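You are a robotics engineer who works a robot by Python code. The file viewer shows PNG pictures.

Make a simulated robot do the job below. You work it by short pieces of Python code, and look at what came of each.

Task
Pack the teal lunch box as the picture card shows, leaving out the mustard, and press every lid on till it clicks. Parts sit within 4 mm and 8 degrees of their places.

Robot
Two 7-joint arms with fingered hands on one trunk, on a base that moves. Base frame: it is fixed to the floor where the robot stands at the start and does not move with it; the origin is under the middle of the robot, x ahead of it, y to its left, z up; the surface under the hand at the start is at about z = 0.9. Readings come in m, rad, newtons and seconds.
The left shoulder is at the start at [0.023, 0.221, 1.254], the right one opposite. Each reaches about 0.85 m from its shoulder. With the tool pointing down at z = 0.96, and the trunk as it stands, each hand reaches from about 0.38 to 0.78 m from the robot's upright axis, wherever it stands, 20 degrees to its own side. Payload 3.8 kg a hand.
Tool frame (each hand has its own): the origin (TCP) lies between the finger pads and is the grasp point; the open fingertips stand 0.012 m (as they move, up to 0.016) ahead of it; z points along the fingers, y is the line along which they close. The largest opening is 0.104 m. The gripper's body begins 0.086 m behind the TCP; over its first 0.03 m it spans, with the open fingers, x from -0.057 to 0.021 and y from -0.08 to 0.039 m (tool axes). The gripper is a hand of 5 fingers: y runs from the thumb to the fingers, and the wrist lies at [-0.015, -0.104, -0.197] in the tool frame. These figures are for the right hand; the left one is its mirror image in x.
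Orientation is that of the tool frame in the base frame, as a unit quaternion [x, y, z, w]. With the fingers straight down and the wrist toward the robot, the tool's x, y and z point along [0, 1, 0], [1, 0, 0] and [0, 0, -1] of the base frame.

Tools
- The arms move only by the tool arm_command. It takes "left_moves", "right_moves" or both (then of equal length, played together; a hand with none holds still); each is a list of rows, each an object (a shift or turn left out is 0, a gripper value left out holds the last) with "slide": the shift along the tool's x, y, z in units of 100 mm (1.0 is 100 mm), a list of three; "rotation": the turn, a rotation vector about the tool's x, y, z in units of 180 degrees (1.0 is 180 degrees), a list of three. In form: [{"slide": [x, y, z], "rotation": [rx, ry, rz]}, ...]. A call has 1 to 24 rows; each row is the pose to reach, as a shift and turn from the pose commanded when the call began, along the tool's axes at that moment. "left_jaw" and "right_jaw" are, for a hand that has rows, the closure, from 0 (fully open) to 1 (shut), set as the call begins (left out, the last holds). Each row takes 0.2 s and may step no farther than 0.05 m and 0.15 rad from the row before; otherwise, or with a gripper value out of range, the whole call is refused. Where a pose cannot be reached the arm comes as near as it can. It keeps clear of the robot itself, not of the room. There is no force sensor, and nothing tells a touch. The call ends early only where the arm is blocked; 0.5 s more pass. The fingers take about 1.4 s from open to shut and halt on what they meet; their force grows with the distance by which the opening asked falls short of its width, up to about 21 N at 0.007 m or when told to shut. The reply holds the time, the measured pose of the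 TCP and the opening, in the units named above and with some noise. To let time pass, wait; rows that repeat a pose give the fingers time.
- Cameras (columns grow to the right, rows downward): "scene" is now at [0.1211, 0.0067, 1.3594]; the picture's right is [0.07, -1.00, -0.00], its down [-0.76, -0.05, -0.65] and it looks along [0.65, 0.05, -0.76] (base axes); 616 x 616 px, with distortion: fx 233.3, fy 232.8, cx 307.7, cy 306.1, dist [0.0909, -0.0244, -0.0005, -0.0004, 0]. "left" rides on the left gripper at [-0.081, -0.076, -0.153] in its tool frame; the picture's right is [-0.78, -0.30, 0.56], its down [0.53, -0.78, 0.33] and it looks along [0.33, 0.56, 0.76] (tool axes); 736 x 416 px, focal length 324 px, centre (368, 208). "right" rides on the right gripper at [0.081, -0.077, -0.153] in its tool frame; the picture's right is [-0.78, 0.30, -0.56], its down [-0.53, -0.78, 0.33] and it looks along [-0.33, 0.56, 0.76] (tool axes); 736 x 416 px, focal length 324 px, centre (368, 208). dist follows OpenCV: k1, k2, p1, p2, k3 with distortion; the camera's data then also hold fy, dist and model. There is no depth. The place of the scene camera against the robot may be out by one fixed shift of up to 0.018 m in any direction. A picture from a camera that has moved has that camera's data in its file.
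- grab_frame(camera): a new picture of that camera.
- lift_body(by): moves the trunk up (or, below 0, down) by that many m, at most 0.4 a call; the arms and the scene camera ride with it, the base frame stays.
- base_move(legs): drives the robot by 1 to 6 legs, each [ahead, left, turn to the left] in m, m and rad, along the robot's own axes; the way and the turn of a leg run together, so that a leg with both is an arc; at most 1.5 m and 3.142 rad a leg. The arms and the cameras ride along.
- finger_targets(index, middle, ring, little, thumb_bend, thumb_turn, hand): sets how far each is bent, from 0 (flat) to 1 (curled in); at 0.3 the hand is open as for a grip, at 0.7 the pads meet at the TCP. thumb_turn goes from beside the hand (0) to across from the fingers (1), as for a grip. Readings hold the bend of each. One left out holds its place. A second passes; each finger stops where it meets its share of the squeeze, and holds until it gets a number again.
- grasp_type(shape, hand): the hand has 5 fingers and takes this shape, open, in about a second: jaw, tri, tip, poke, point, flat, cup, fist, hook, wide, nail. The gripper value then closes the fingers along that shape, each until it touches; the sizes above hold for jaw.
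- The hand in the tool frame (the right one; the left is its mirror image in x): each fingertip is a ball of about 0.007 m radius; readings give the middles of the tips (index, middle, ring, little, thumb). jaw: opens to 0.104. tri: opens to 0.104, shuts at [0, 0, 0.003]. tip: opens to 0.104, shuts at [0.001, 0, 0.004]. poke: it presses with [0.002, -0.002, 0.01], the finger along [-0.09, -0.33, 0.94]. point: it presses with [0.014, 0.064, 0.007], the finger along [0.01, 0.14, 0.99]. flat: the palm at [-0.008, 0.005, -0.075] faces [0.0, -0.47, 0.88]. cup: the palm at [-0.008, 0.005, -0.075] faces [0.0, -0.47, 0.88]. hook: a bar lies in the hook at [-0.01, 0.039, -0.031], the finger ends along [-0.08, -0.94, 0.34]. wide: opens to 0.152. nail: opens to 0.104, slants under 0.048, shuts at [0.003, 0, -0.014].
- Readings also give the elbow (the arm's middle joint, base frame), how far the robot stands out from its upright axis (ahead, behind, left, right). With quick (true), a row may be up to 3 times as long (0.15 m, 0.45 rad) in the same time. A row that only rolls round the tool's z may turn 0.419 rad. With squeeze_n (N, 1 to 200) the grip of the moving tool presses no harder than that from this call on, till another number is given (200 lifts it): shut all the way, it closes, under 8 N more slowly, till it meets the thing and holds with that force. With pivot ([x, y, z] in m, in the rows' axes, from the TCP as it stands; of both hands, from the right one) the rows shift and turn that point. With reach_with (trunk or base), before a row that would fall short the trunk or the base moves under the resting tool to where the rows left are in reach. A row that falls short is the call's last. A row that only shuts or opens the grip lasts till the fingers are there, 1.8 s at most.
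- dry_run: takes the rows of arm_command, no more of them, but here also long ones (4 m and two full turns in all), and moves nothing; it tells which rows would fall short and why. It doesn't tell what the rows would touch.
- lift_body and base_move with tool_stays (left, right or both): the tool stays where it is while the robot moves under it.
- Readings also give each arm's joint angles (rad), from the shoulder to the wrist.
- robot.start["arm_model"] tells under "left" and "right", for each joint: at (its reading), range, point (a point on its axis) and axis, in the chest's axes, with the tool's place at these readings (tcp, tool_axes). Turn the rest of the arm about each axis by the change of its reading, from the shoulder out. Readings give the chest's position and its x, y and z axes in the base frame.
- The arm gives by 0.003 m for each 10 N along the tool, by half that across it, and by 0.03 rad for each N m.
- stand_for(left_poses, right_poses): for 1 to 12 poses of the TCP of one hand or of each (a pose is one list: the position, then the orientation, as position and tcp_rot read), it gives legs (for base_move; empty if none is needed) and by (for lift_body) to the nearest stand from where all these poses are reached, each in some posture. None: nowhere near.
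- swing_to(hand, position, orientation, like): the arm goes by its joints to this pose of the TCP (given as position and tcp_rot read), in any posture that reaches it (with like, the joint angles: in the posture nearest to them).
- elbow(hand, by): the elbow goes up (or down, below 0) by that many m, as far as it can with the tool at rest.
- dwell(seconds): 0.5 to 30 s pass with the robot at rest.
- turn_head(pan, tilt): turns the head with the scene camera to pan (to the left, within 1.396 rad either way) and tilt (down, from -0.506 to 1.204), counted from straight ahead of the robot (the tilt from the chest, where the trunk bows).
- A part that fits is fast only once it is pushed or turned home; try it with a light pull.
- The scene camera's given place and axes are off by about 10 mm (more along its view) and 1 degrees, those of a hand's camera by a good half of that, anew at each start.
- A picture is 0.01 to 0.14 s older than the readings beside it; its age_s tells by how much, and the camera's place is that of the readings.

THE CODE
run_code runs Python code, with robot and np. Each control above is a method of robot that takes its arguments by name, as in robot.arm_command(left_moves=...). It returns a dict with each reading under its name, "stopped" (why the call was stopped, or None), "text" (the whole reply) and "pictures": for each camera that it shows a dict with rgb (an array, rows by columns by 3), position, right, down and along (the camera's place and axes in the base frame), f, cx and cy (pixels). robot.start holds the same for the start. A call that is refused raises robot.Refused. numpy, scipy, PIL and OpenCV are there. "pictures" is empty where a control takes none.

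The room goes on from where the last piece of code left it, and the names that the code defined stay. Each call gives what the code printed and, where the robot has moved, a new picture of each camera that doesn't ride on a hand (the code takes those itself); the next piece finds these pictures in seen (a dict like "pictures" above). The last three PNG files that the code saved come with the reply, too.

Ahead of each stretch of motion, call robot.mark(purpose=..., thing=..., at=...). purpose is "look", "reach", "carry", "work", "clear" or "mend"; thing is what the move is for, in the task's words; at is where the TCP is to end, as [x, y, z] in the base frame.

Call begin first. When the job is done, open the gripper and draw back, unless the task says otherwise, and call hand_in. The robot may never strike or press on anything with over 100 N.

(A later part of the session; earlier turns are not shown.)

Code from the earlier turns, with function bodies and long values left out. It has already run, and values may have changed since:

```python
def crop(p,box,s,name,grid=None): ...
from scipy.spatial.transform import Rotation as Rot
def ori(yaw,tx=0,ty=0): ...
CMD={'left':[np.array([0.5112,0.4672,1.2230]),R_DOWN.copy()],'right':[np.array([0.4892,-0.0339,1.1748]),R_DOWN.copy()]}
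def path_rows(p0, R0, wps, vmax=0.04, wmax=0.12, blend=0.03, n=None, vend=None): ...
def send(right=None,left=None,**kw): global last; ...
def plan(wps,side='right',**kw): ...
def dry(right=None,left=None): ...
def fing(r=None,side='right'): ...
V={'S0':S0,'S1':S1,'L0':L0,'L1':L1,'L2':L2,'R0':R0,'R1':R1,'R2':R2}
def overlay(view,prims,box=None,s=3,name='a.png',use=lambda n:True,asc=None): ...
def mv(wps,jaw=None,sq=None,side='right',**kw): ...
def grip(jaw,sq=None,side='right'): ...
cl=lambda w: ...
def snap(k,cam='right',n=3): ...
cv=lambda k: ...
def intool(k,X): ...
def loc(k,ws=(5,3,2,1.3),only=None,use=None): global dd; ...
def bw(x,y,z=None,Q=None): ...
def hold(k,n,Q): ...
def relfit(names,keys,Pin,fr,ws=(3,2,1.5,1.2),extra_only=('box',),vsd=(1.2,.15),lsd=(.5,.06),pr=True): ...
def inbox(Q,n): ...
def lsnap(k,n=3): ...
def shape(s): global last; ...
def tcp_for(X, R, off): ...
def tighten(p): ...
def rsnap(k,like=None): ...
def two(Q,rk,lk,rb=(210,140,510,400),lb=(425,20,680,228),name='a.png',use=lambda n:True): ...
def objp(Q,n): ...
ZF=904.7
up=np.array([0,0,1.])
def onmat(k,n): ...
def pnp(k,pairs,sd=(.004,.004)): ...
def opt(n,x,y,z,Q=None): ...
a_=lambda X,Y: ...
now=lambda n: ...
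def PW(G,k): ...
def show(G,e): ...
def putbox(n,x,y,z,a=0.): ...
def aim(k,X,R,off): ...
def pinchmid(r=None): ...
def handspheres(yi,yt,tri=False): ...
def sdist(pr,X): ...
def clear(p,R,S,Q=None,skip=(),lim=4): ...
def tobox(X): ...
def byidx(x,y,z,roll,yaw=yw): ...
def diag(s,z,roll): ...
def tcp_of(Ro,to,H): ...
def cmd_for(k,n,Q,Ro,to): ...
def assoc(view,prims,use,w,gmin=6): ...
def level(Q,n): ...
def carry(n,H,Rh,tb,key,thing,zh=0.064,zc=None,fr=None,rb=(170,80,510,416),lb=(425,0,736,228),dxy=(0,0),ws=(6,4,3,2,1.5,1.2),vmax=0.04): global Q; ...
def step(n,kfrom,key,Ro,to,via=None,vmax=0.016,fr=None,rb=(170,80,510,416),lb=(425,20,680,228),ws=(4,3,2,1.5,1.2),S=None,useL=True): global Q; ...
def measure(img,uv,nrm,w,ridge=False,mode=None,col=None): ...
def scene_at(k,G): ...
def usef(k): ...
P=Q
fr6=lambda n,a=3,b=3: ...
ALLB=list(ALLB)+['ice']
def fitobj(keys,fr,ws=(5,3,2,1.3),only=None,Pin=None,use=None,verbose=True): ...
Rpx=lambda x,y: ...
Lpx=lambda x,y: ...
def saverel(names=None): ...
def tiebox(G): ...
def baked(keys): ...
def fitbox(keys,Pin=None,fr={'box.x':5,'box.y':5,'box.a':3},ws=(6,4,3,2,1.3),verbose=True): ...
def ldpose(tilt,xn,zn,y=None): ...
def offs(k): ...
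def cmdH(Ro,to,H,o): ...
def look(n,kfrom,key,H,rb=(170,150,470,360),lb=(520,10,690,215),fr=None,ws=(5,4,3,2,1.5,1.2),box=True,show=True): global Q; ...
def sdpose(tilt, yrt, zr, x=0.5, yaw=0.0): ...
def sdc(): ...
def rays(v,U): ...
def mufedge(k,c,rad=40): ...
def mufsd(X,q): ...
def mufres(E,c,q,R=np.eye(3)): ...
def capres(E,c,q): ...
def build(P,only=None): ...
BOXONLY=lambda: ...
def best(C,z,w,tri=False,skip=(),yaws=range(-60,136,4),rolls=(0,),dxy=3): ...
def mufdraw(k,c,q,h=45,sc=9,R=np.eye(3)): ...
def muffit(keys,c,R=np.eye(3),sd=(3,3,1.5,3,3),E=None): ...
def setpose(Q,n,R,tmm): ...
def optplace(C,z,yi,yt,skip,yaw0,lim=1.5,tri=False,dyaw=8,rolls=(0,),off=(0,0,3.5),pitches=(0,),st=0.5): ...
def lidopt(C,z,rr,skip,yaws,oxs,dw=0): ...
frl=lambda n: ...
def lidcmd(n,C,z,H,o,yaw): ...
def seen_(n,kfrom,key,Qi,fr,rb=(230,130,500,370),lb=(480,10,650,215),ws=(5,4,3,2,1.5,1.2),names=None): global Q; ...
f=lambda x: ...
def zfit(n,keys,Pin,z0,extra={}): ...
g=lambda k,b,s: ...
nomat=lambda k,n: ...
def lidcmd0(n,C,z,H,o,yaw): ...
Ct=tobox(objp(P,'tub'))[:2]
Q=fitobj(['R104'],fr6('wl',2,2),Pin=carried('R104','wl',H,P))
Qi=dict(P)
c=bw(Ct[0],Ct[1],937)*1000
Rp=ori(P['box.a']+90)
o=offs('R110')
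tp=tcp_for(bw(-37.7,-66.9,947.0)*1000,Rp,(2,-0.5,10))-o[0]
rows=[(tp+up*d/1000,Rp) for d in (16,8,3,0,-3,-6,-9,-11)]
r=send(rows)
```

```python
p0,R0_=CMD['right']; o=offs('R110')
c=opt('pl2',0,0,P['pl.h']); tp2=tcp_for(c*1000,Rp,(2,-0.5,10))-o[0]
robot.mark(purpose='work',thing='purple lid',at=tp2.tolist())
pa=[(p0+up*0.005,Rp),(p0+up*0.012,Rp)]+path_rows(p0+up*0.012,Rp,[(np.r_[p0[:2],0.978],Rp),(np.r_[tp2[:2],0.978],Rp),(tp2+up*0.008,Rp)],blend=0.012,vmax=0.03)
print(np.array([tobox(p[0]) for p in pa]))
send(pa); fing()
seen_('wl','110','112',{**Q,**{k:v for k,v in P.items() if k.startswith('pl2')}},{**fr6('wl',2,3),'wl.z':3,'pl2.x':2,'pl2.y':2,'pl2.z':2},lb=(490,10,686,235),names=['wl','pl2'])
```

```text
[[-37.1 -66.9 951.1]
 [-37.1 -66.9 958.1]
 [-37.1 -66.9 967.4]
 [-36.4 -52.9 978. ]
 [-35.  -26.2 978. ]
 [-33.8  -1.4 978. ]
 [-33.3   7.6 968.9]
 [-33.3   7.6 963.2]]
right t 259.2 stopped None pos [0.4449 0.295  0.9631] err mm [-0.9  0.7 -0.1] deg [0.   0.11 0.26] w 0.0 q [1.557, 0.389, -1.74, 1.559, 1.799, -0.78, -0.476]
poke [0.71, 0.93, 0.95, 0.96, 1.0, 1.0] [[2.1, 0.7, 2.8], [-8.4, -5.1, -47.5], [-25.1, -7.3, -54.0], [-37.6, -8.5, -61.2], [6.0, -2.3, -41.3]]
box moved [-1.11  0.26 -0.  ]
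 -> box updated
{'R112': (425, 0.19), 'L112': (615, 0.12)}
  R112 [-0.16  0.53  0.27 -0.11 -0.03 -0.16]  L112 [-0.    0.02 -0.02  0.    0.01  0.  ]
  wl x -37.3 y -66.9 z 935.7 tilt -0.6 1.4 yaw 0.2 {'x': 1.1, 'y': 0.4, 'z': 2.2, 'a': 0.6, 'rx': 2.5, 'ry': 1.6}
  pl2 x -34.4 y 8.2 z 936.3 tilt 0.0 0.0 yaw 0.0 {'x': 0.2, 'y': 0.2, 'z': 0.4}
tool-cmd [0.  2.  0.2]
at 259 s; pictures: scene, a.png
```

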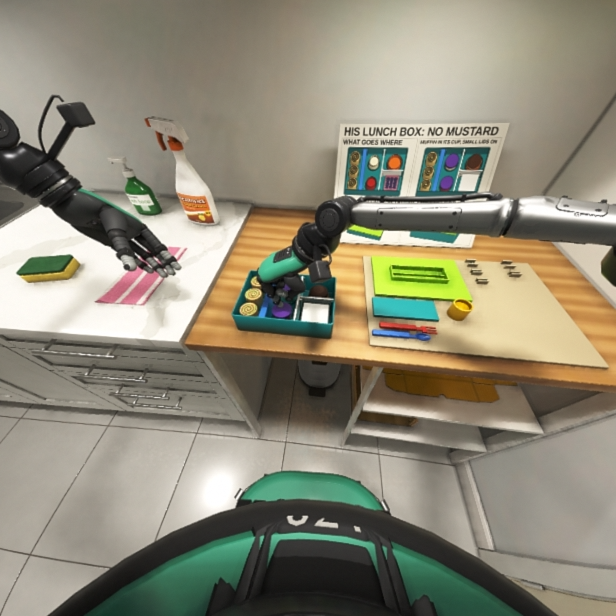

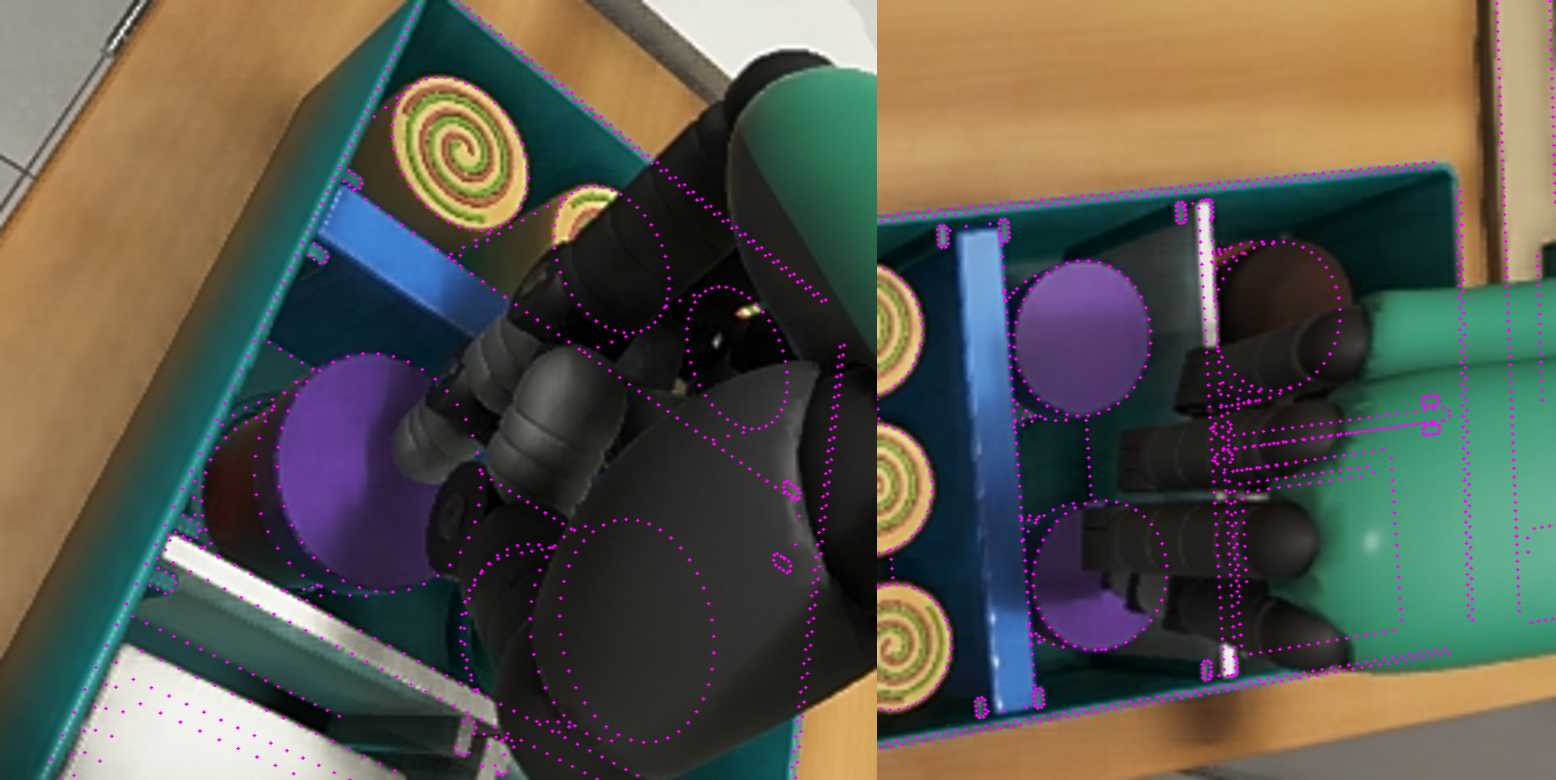

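```python
Qa=dict(Q); o=offs('R112'); c=opt('pl2',0,0,P['pl.h'],Q); tp2=tcp_for(c*1000,Rp,(2,-1.5,10))-o[0]; p0=CMD['right'][0].copy()
r=send([(tp2+up*d/1000,Rp) for d in (3,0,-3,-6,-9,-11.5)]); fing()
seen_('pl2','112','113',Q,{'pl2.x':2,'pl2.y':2,'pl2.z':2},lb=(490,10,686,235))
robot.mark(purpose='clear',thing='purple lid',at=p0.tolist())
send([(tp2-up*0.005,Rp),(tp2+up*0.003,Rp),(p0,Rp)]); 
seen_('pl2','112','114',Q,{'pl2.x':2,'pl2.y':2,'pl2.z':2},lb=(490,10,686,235))
```

```text
right t 260.8 stopped None pos [0.4468 0.297  0.9528] err mm [1.1 2.4 8.6] deg [ 0.57 -0.13  0.03] w 0.0 q [1.527, 0.382, -1.738, 1.539, 1.787, -0.761, -0.492]
poke [0.72, 0.93, 0.95, 0.96, 1.0, 1.0] [[2.3, -2.6, 1.7], [-8.4, -5.1, -47.5], [-25.1, -7.3, -54.0], [-37.6, -8.5, -61.2], [6.0, -2.3, -41.3]]
box moved [ 1.32 -0.02 -0.01]
 -> box updated
{'R113': (391, 0.19), 'L113': (597, 0.12)}
  R113 [ 0.74  0.53  0.07 -0.12  0.03 -0.08]  L113 [-0.03  0.28  0.27  0.01  0.01  0.01]
  pl2 x -34.7 y 7.8 z 934.9 tilt 0.0 0.0 yaw 0.0 {'x': 0.3, 'y': 0.2, 'z': 0.5}
tool-cmd [2.1 4.4 9.4]
right t 261.9 stopped None pos [0.4455 0.2939 0.9625] err mm [-0.3 -0.4 -0.7] deg [-0.11  0.    0.14] w 0.0 q [1.546, 0.394, -1.728, 1.559, 1.787, -0.787, -0.475]
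box moved [-1.17 -0.    0.01]
 -> box updated
{'R114': (424, 0.19), 'L114': (621, 0.11)}
  R114 [-0.19  0.52 -0.19 -0.11 -0.05 -0.04]  L114 [-0.02  0.18  0.12  0.01  0.01  0.01]
  pl2 x -35.0 y 8.1 z 935.1 tilt 0.0 0.0 yaw -0.0 {'x': 0.3, 'y': 0.2, 'z': 0.5}
tool-cmd [ 0.   1.5 -0.1]
at 262 s; pictures: scene, a.png
```

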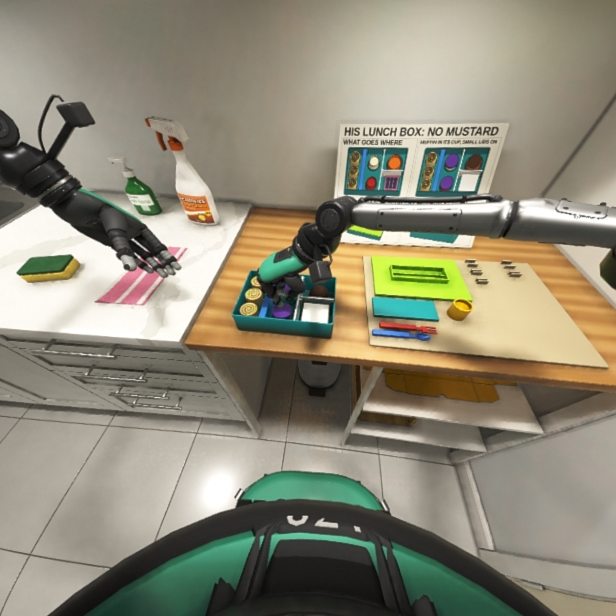

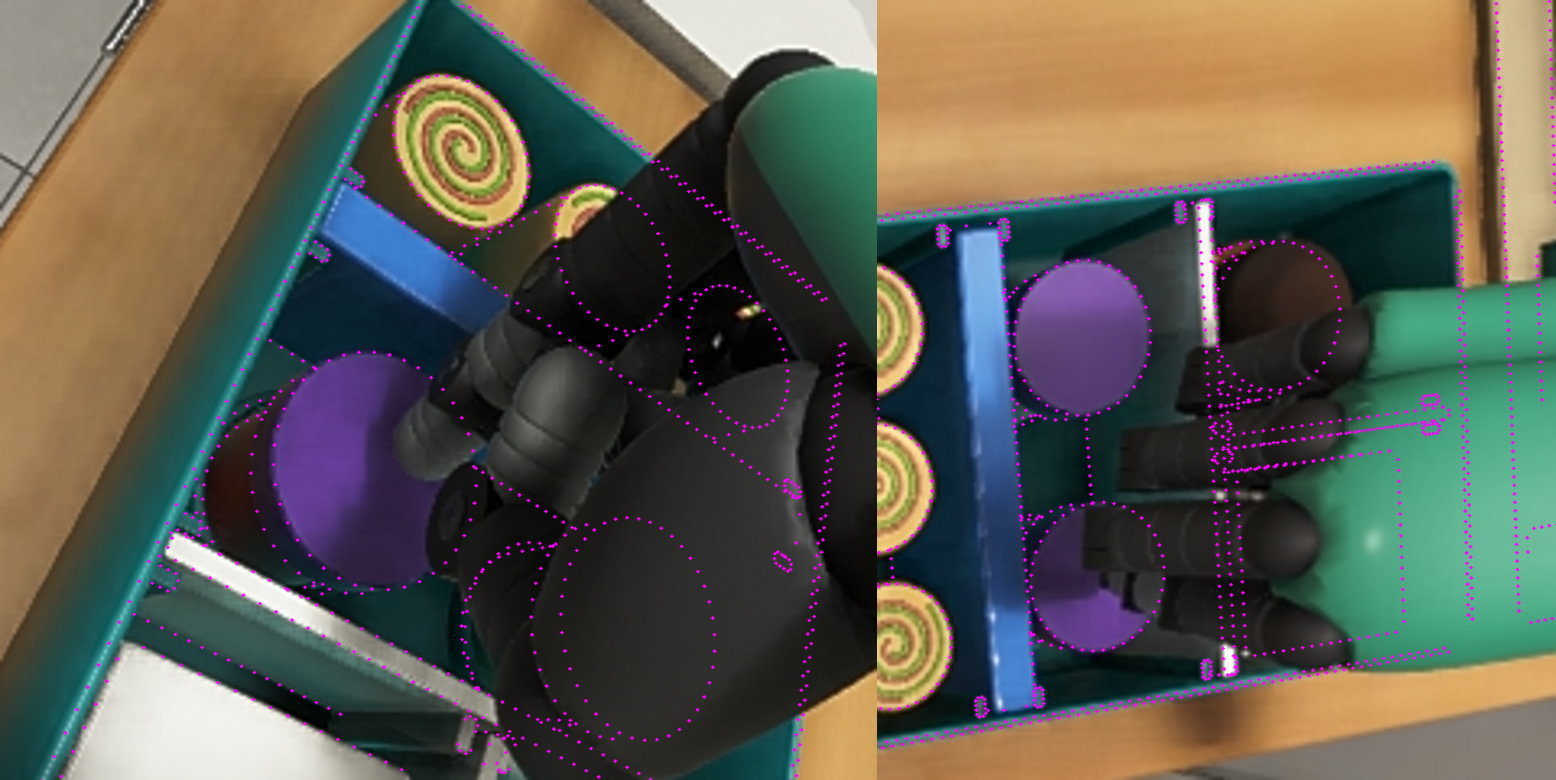

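```python
putbox('pl2',-35.0,8.0,935.0); putbox('red',-35.0,8.0,ZF); saverel()
p0,R0_=CMD['right']; p110=V['R110']['cmd'][0]
Rg=ori(P['lid.a']); gl=tcp_for(opt('lid',0,0,9.7)*1000,Rg,(0,-0.5,12.4))
robot.mark(purpose='reach',thing='green lid',at=gl.tolist())
mv([(np.r_[p0[:2],0.980],Rp),(p110+up*.001,Rp)],blend=0.012,vmax=0.035)
seen_('wl','110','115',{**P,'wl.rx':0.,'wl.ry':0.,'wl.z':936.3},{**fr6('wl',2,3),'wl.z':3},lb=(490,10,686,235))
print('before',zfit('wl',['R110','L110'],{**P},937.3)); print('after',zfit('wl',['R115','L115'],Q,936.3))
print({k:round(v,1) for k,v in P.items() if k.split('.')[0] in('lid','cov','fork','spoon')})
```

```text
right t 263.4 stopped None pos [0.4375 0.2199 0.9802] err mm [-0.  -1.2  0.2] deg [0.   0.   0.14] w 0.0 q [1.557, 0.634, -1.705, 1.735, 1.819, -0.831, -0.55]
box moved [-0.03 -0.08  0.01]
{'R115': (446, 0.16), 'L115': (870, 0.13)}
  R115 [ 1.25  0.72  0.6   0.02 -0.02 -0.01]  L115 [0.02 0.15 0.02 0.01 0.   0.01]
  wl x -37.8 y -67.0 z 936.2 tilt -0.3 0.3 yaw 0.2 {'x': 0.2, 'y': 0.2, 'z': 0.3, 'a': 0.4, 'rx': 0.6, 'ry': 0.8}
tool-cmd [0.1 1.  0. ]
before ['x -37.6 y -66.8 z 937.4 tilt 0.0 0.0 yaw 0.0', 'x -37.6 y -66.8 z 937.4 tilt 0.0 0.0 yaw 0.0', 'x -37.4 y -66.8 z 937.6 tilt 0.0 0.0 yaw 0.0']
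after ['x -37.7 y -66.9 z 936.2 tilt 0.0 0.0 yaw 0.2', 'x -37.7 y -66.9 z 936.2 tilt 0.0 0.0 yaw 0.2', 'x -37.7 y -66.9 z 936.2 tilt 0.0 0.0 yaw 0.2']
{'lid.x': 601.5, 'lid.y': -42.0, 'lid.z': 907.1, 'lid.a': -2.8, 'lid.lx': 152.8, 'lid.ly': 222.6, 'lid.h': 9.6, 'lid.t': 9.6, 'lid.tx': 49.4, 'lid.ty': 135.7, 'lid.th': 14.0, 'lid.tt': 2.5, 'cov.x': 488.2, 'cov.y': 11.9, 'cov.z': 907.1, 'cov.a': -2.6, 'cov.lx': 56.0, 'cov.ly': 142.0, 'cov.h': 9.1, 'cov.t': 9.1, 'fork.x': 434.9, 'fork.y': 14.9, 'fork.z': 907.1, 'fork.a': -2.4, 'spoon.x': 413.4, 'spoon.y': 34.1, 'spoon.z': 907.1, 'spoon.a': -2.4}
at 263 s; pictures: scene, a.png
```

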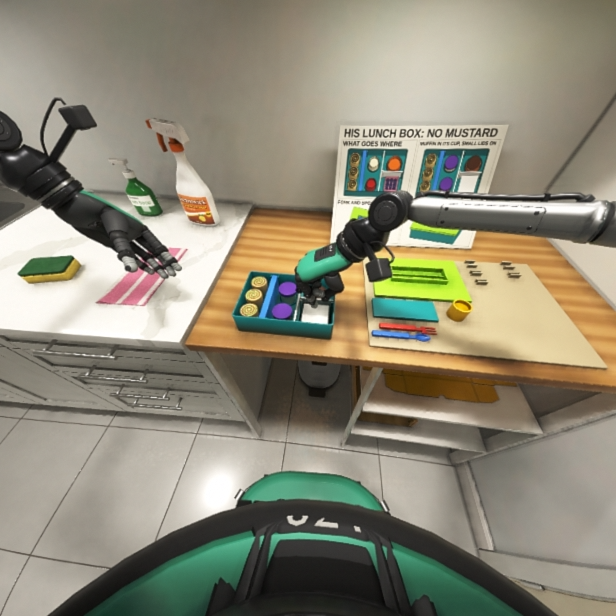

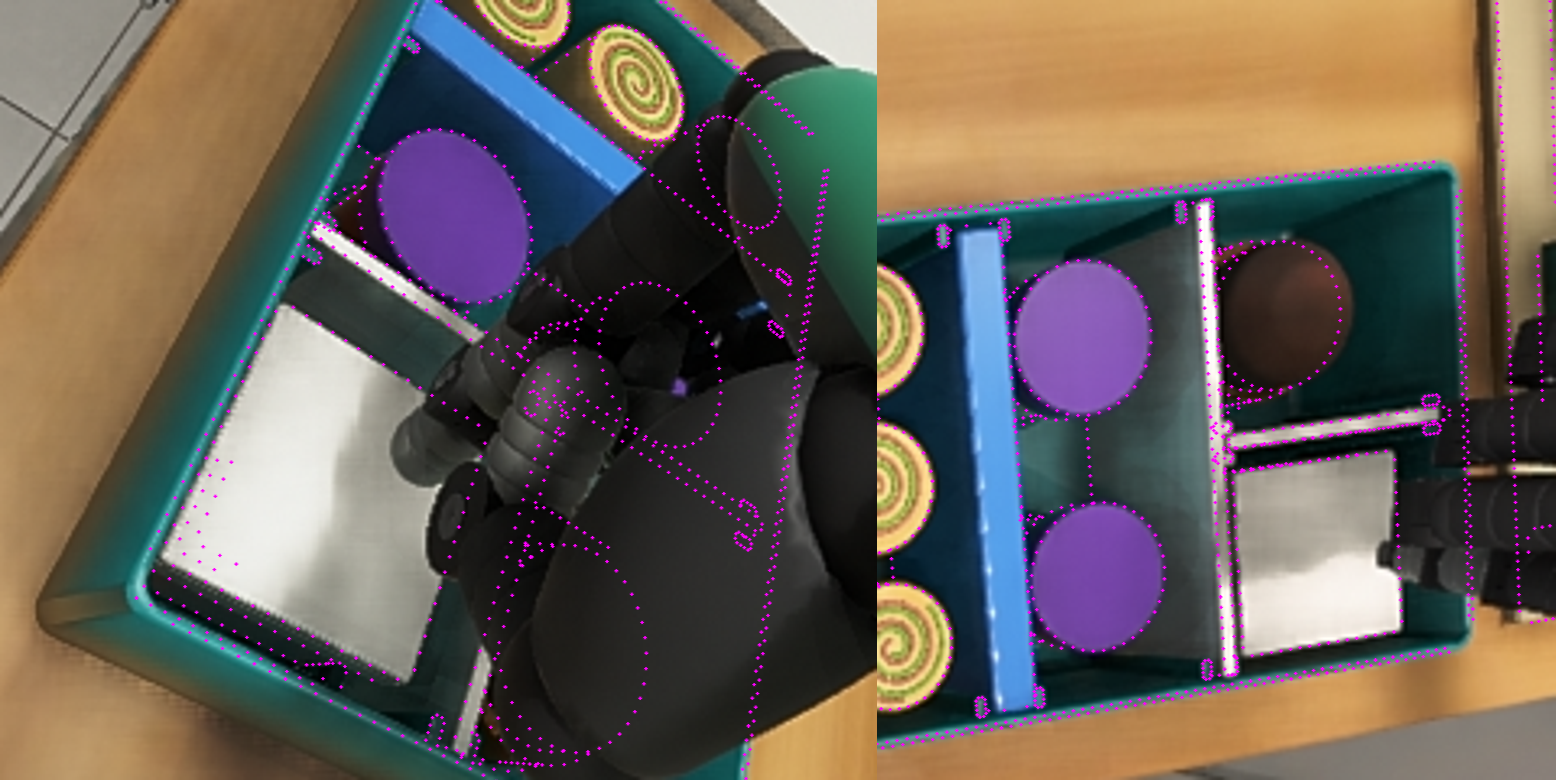

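```python
putbox('wl',-37.7,-66.9,936.2,0.2); saverel()
# first purple lid: rest against pressed, same kind of view, side wall of the lid and pot excluded
G88={**P,'pl2.z':1500.,'wl.z':1500.}
for ks in (['R100','L100'],['R97','L97'],['R93','L93'],['R115','L115'],['R114','L114']):
    G=relfit(['pl1'],ks,dict(P),{'pl1.x':3,'pl1.y':3,'pl1.z':5},ws=(3,2,1.5,1.2),extra_only=[n for n in ALLB if n not in('pl2','wl','red','tub')],pr=False); print(ks,inbox(G,'pl1'))
print([k for k in V if V[k]['cam']!='right'][:30])
snap('S115','scene'); crop(V['S115'],(325,115,515,255),8,'a.png')
crop(V['L115'],(430,50,690,240),6,'b.png')
```

```text
['R100', 'L100'] x 35.9 y 7.5 z 935.1 tilt 0.0 0.0 yaw 0.0
['R97', 'L97'] x 36.0 y 7.3 z 934.8 tilt 0.0 0.0 yaw 0.0
['R93', 'L93'] x 36.0 y 7.5 z 935.2 tilt 0.0 0.0 yaw 0.0
['R115', 'L115'] x 36.0 y 6.6 z 933.9 tilt 0.0 0.0 yaw 0.0
['R114', 'L114'] x 36.2 y 6.1 z 933.2 tilt 0.0 0.0 yaw 0.0
['S0', 'S1', 'L0', 'L1', 'L2', 'L5', 'S5', 'L6', 'L7', 'S8', 'L8', 'L14', 'L15', 'L16', 'S16', 'L19', 'L20', 'L21', 'L22', 'L23', 'L26', 'L27', 'L28', 'L29', 'L32', 'L33', 'L34', 'L37', 'L38', 'L39']
at 263 s; pictures: a.png, b.png
```

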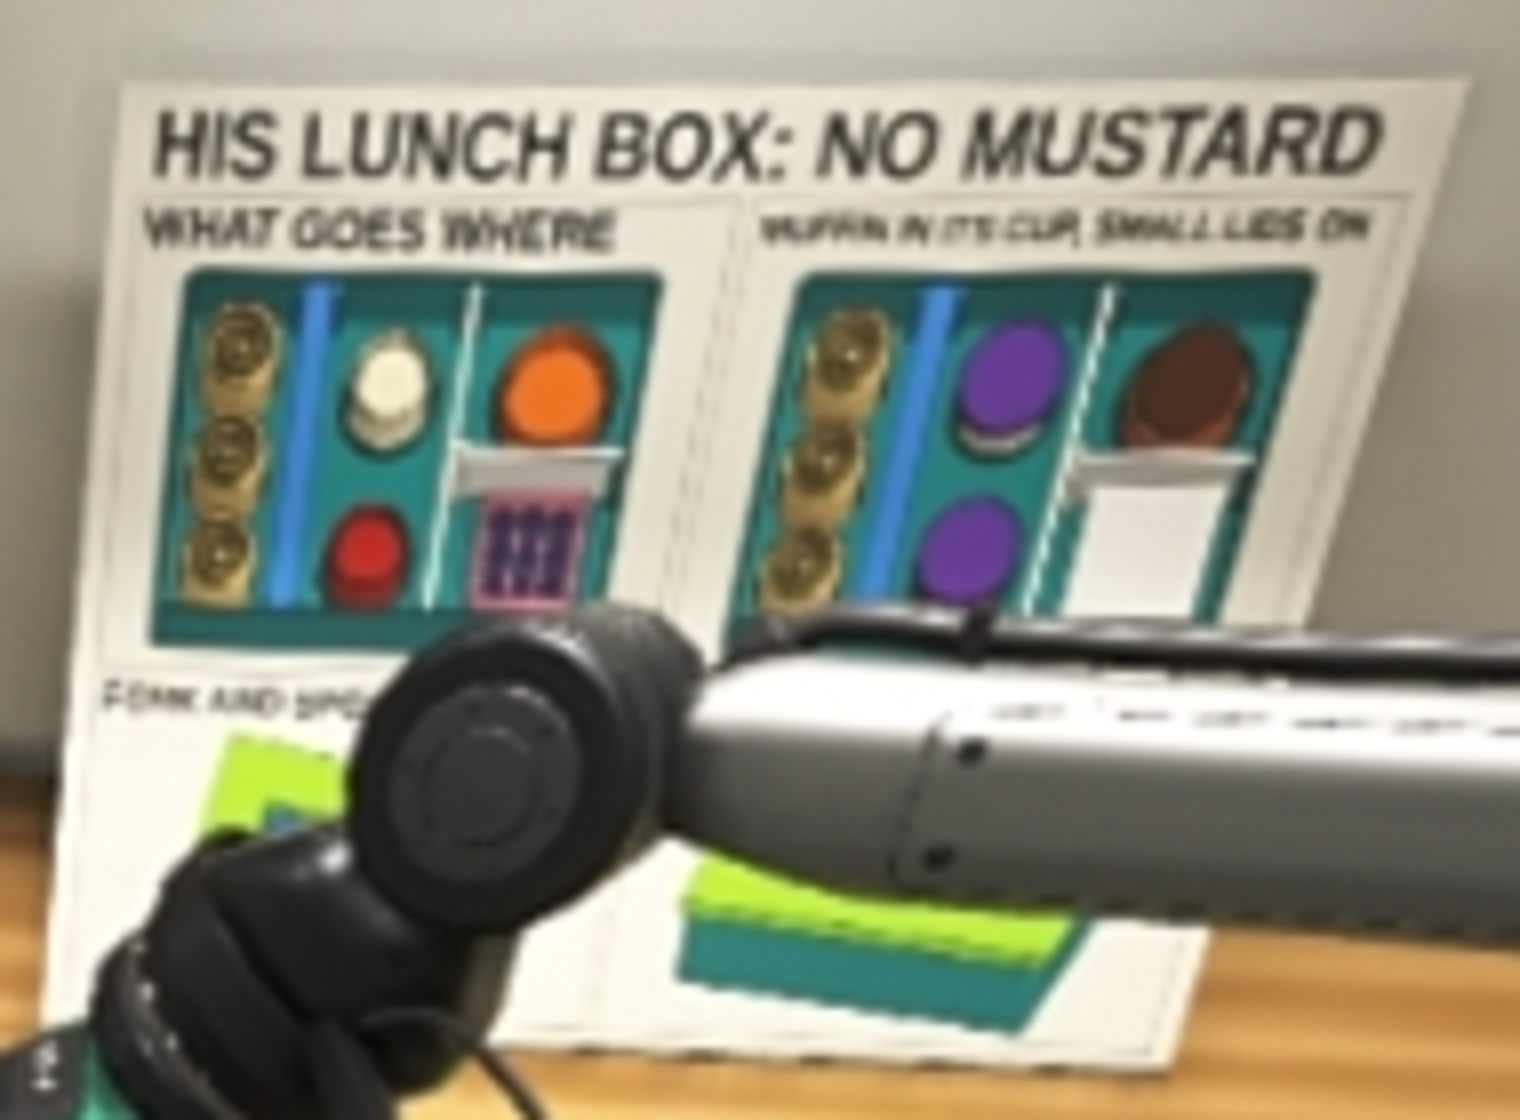

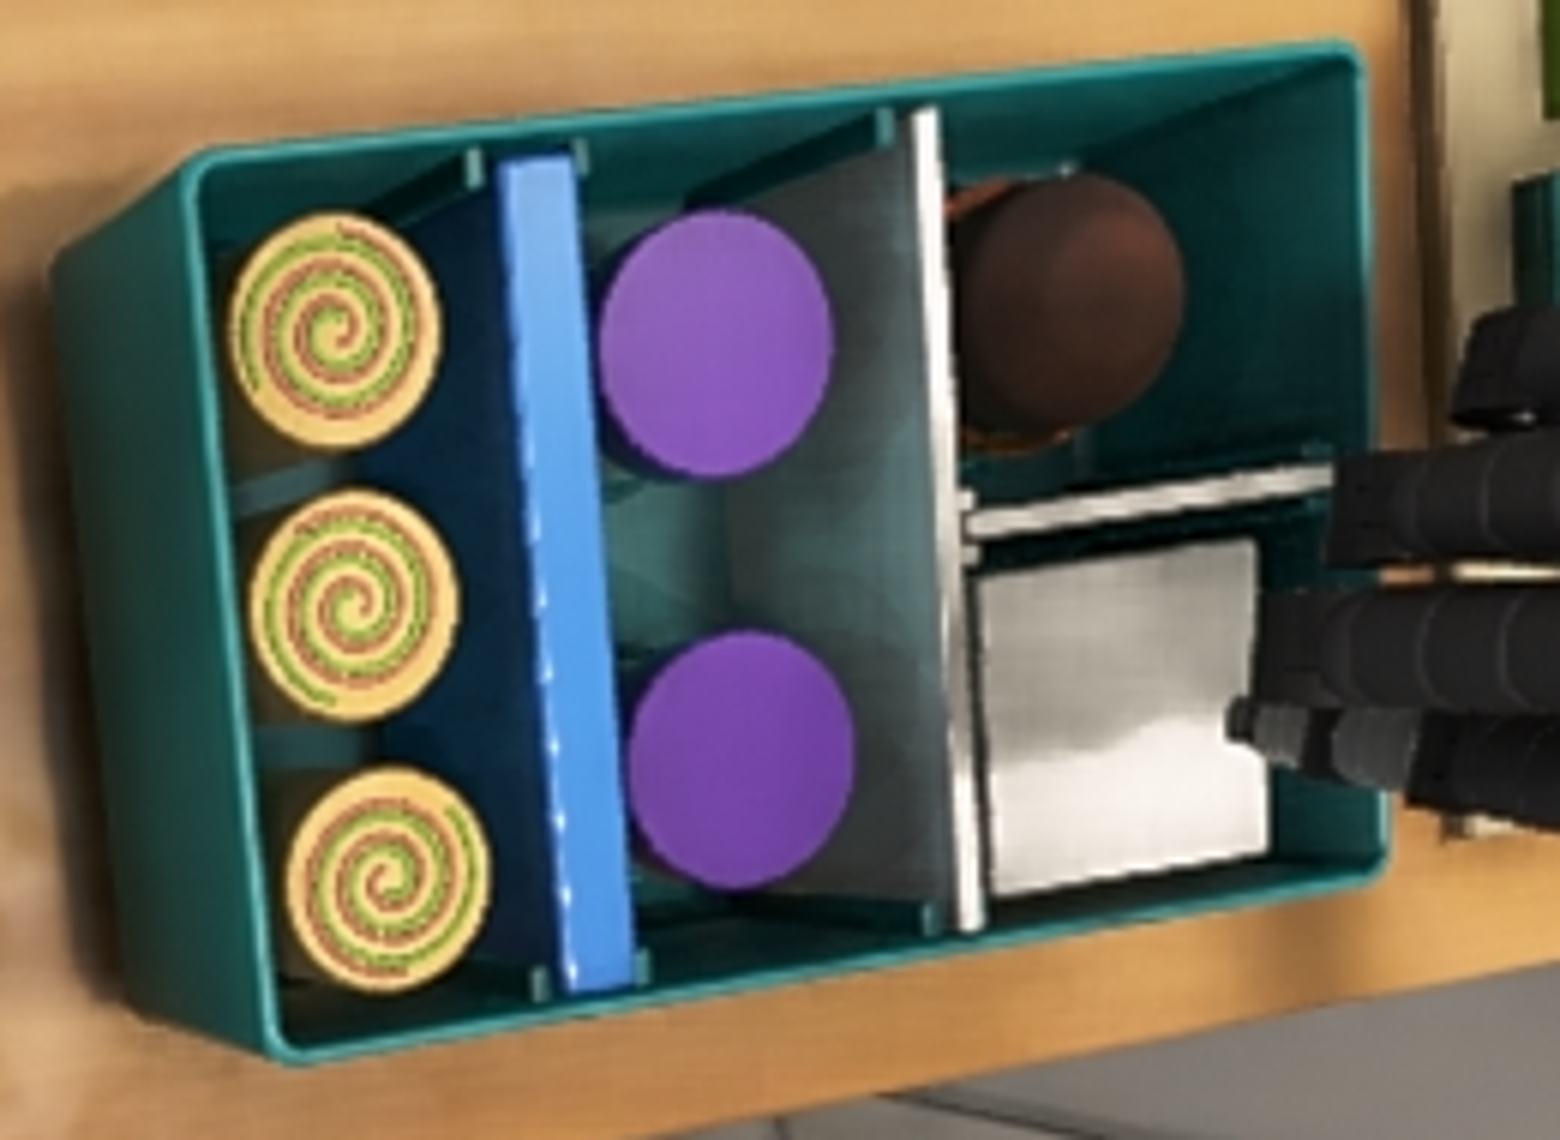

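```python
p0,R0_=CMD['right']; hov=gl+up*0.040
pa=plan([(np.r_[p0[0]+0.01,p0[1]-0.04,0.988],R0_),(np.r_[hov[0]-0.005,hov[1]+0.02,0.985],Rg),(hov,Rg)],blend=[0.02,0.015])
t=dry(pa+[(gl,Rg)]); print(len(pa),t.split('\n')[0],gl)
if t.startswith('every'):
    send(pa); shape('tri')
    rsnap('R116'); loc('R116',use=onmat)
    Q=fitobj(['R116'],{'lid.x':2,'lid.y':2,'lid.a':1})
    overlay(cv('R116'),build(Q),(0,0,736,416),2.6,'a.png')
    lsnap('L116'); G=fitbox(['L116'],ws=(3,2,1.3))
```

```text
17 every row is in reach [ 0.602  -0.042   0.9292]
right t 267.3 stopped None pos [ 0.6032 -0.0432  0.9691] err mm [ 1.2 -1.2 -0.1] deg [0.   0.16 0.37] w 0.0 q [1.649, 0.895, -1.857, 1.553, 1.065, -0.862, 0.956]
tri [0.33, 0.34, 0.95, 0.96, 0.33, 0.98] [[8.5, 53.0, 5.0], [-8.8, 54.2, 4.4], [-25.1, -7.3, -54.0], [-37.6, -8.5, -61.2], [-0.1, -56.3, 1.5]]
R116 dv [ 0.   0.2 -0.3] [-0.05 -0.06 -0.03] tool-cmd [ 2.1  1.1 -0.6] [0.03 0.3  0.28]
{'R116': (272, 0.25)}
lid.x 601.60(0.1); lid.y -41.83(0.1); lid.a -2.92(0.1)
{'L116': (931, 0.13)}
box.x 477.56(0.1); box.y 284.87(0.1); box.a -3.32(0.0)
at 269 s; pictures: scene, a.png
```

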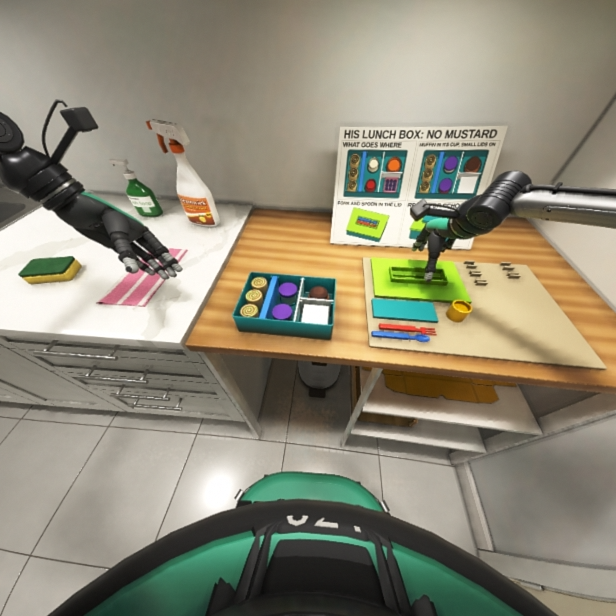

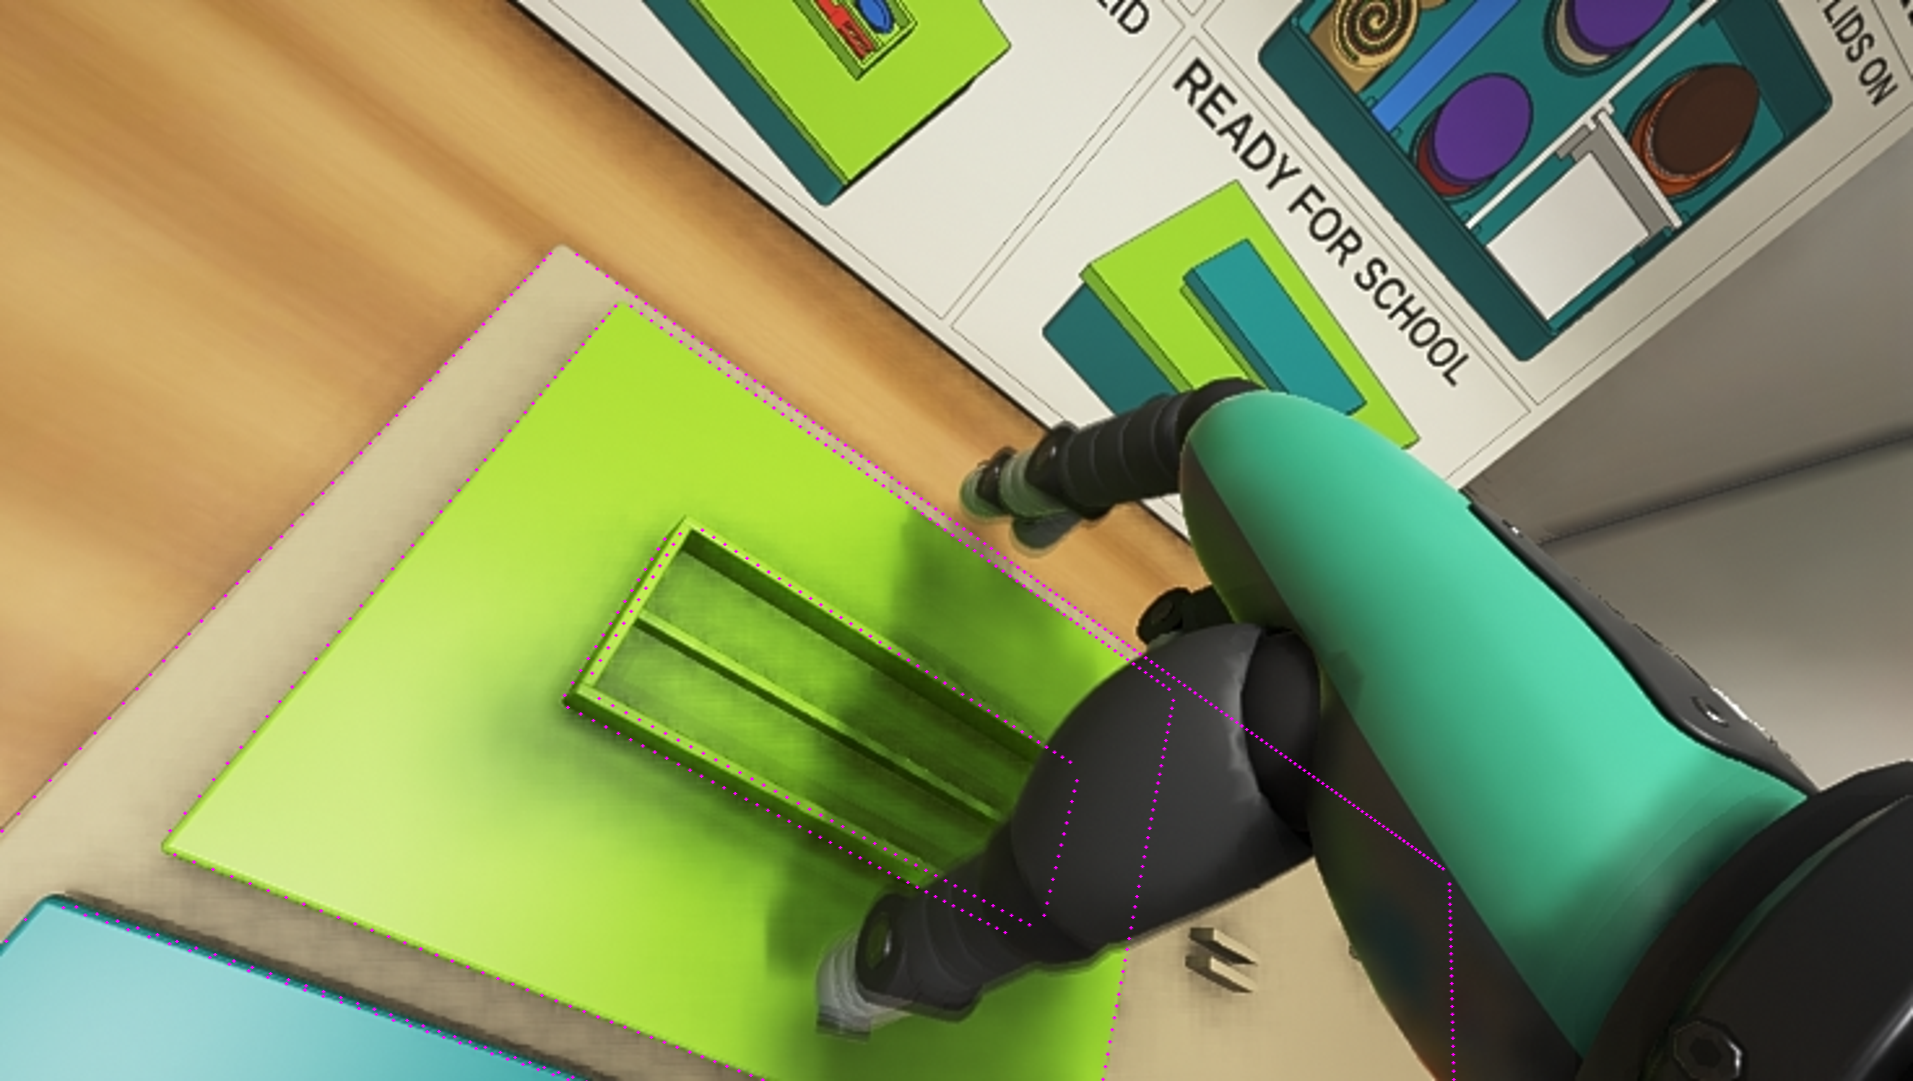

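```python
P.update(G)
for k in ('lid.x','lid.y','lid.a'): P[k]=Q[k]
Rg=ori(P['lid.a']); X=opt('lid',0,0,P['lid.h'])*1000; gl=aim('R116',X,Rg,(0,-0.6,13.0))+np.array([.0005,0,0]); print(gl)
mv([(gl+up*0.014,Rg),(gl,Rg)],jaw=cl(59),vmax=0.014,blend=0.004); fing()
rsnap('R117','R116'); loc('R117',use=onmat); d=intool('R117',X); print(d)
overlay(cv('R117'),build(P),(0,0,736,416),2.6,'b.png')
if abs(d[0])<2 and abs(d[1]+.6)<2 and 11.5<d[2]<14.5:
    grip(1.0,16)
    rsnap('R118','R117'); loc('R118',use=lambda k,n:onmat(k,n) and not n.startswith('lid'))
    Q=fitobj(['R118'],fr6('lid',2,2),Pin={**P,'lid.rx':0,'lid.ry':0})
    H=hold('R118','lid',Q); print(H[1]*1000,Rot.from_matrix(H[0]).as_euler('xyz',degrees=True))
    overlay(cv('R118'),build(Q),(0,0,736,416),2.6,'a.png')
```

```text
[ 0.6006 -0.0429  0.9303]
right t 270.2 stopped None pos [ 0.6014 -0.0433  0.9303] err mm [ 0.8 -0.4  0. ] deg [ 0.08  0.08 -0.08] w 0.0598 q [1.607, 0.871, -1.908, 1.525, 1.002, -0.796, 1.028]
tri [0.47, 0.47, 0.95, 0.96, 0.47, 0.99] [[8.0, 37.3, 4.1], [-8.8, 36.9, 4.2], [-25.1, -7.3, -54.0], [-36.2, -7.8, -61.1], [-0.1, -36.2, 2.6]]
R117 dv [-0.  -0.3 -0.1] [ 0.01 -0.01 -0.09] tool-cmd [ 1.   1.  -0.8] [0.02 0.19 0.  ]
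[ 0.0941  0.0072 12.7826]
right t 271.3 stopped None pos [ 0.601  -0.0432  0.9303] err mm [ 0.4 -0.3  0. ] deg [ 0.08  0.08 -0.08] w 0.0454 q [1.607, 0.873, -1.908, 1.527, 1.0, -0.796, 1.03]
tri [0.53, 0.53, 0.96, 0.98, 0.53, 1.0] [[8.4, 30.8, 4.2], [-9.2, 30.0, 4.0], [-25.3, -6.8, -57.2], [-36.1, -8.2, -63.2], [0.1, -30.8, 2.8]]
R118 dv [ 0.3 -0.1 -0.2] [-0.05  0.05 -0.03] tool-cmd [ 0.8  1.  -0.9] [-0.02  0.19 -0.16]
{'R118': (237, 0.24)}
lid.x 600.79(0.1); lid.y -41.72(0.1); lid.z 906.74(0.2); lid.a -2.95(0.1); lid.rx -0.28(0.1); lid.ry -0.31(0.2)
[ 0.1415 -0.5289 22.6492] [179.7483   0.4965  89.8751]
at 271 s; pictures: scene, b.png, a.png
```

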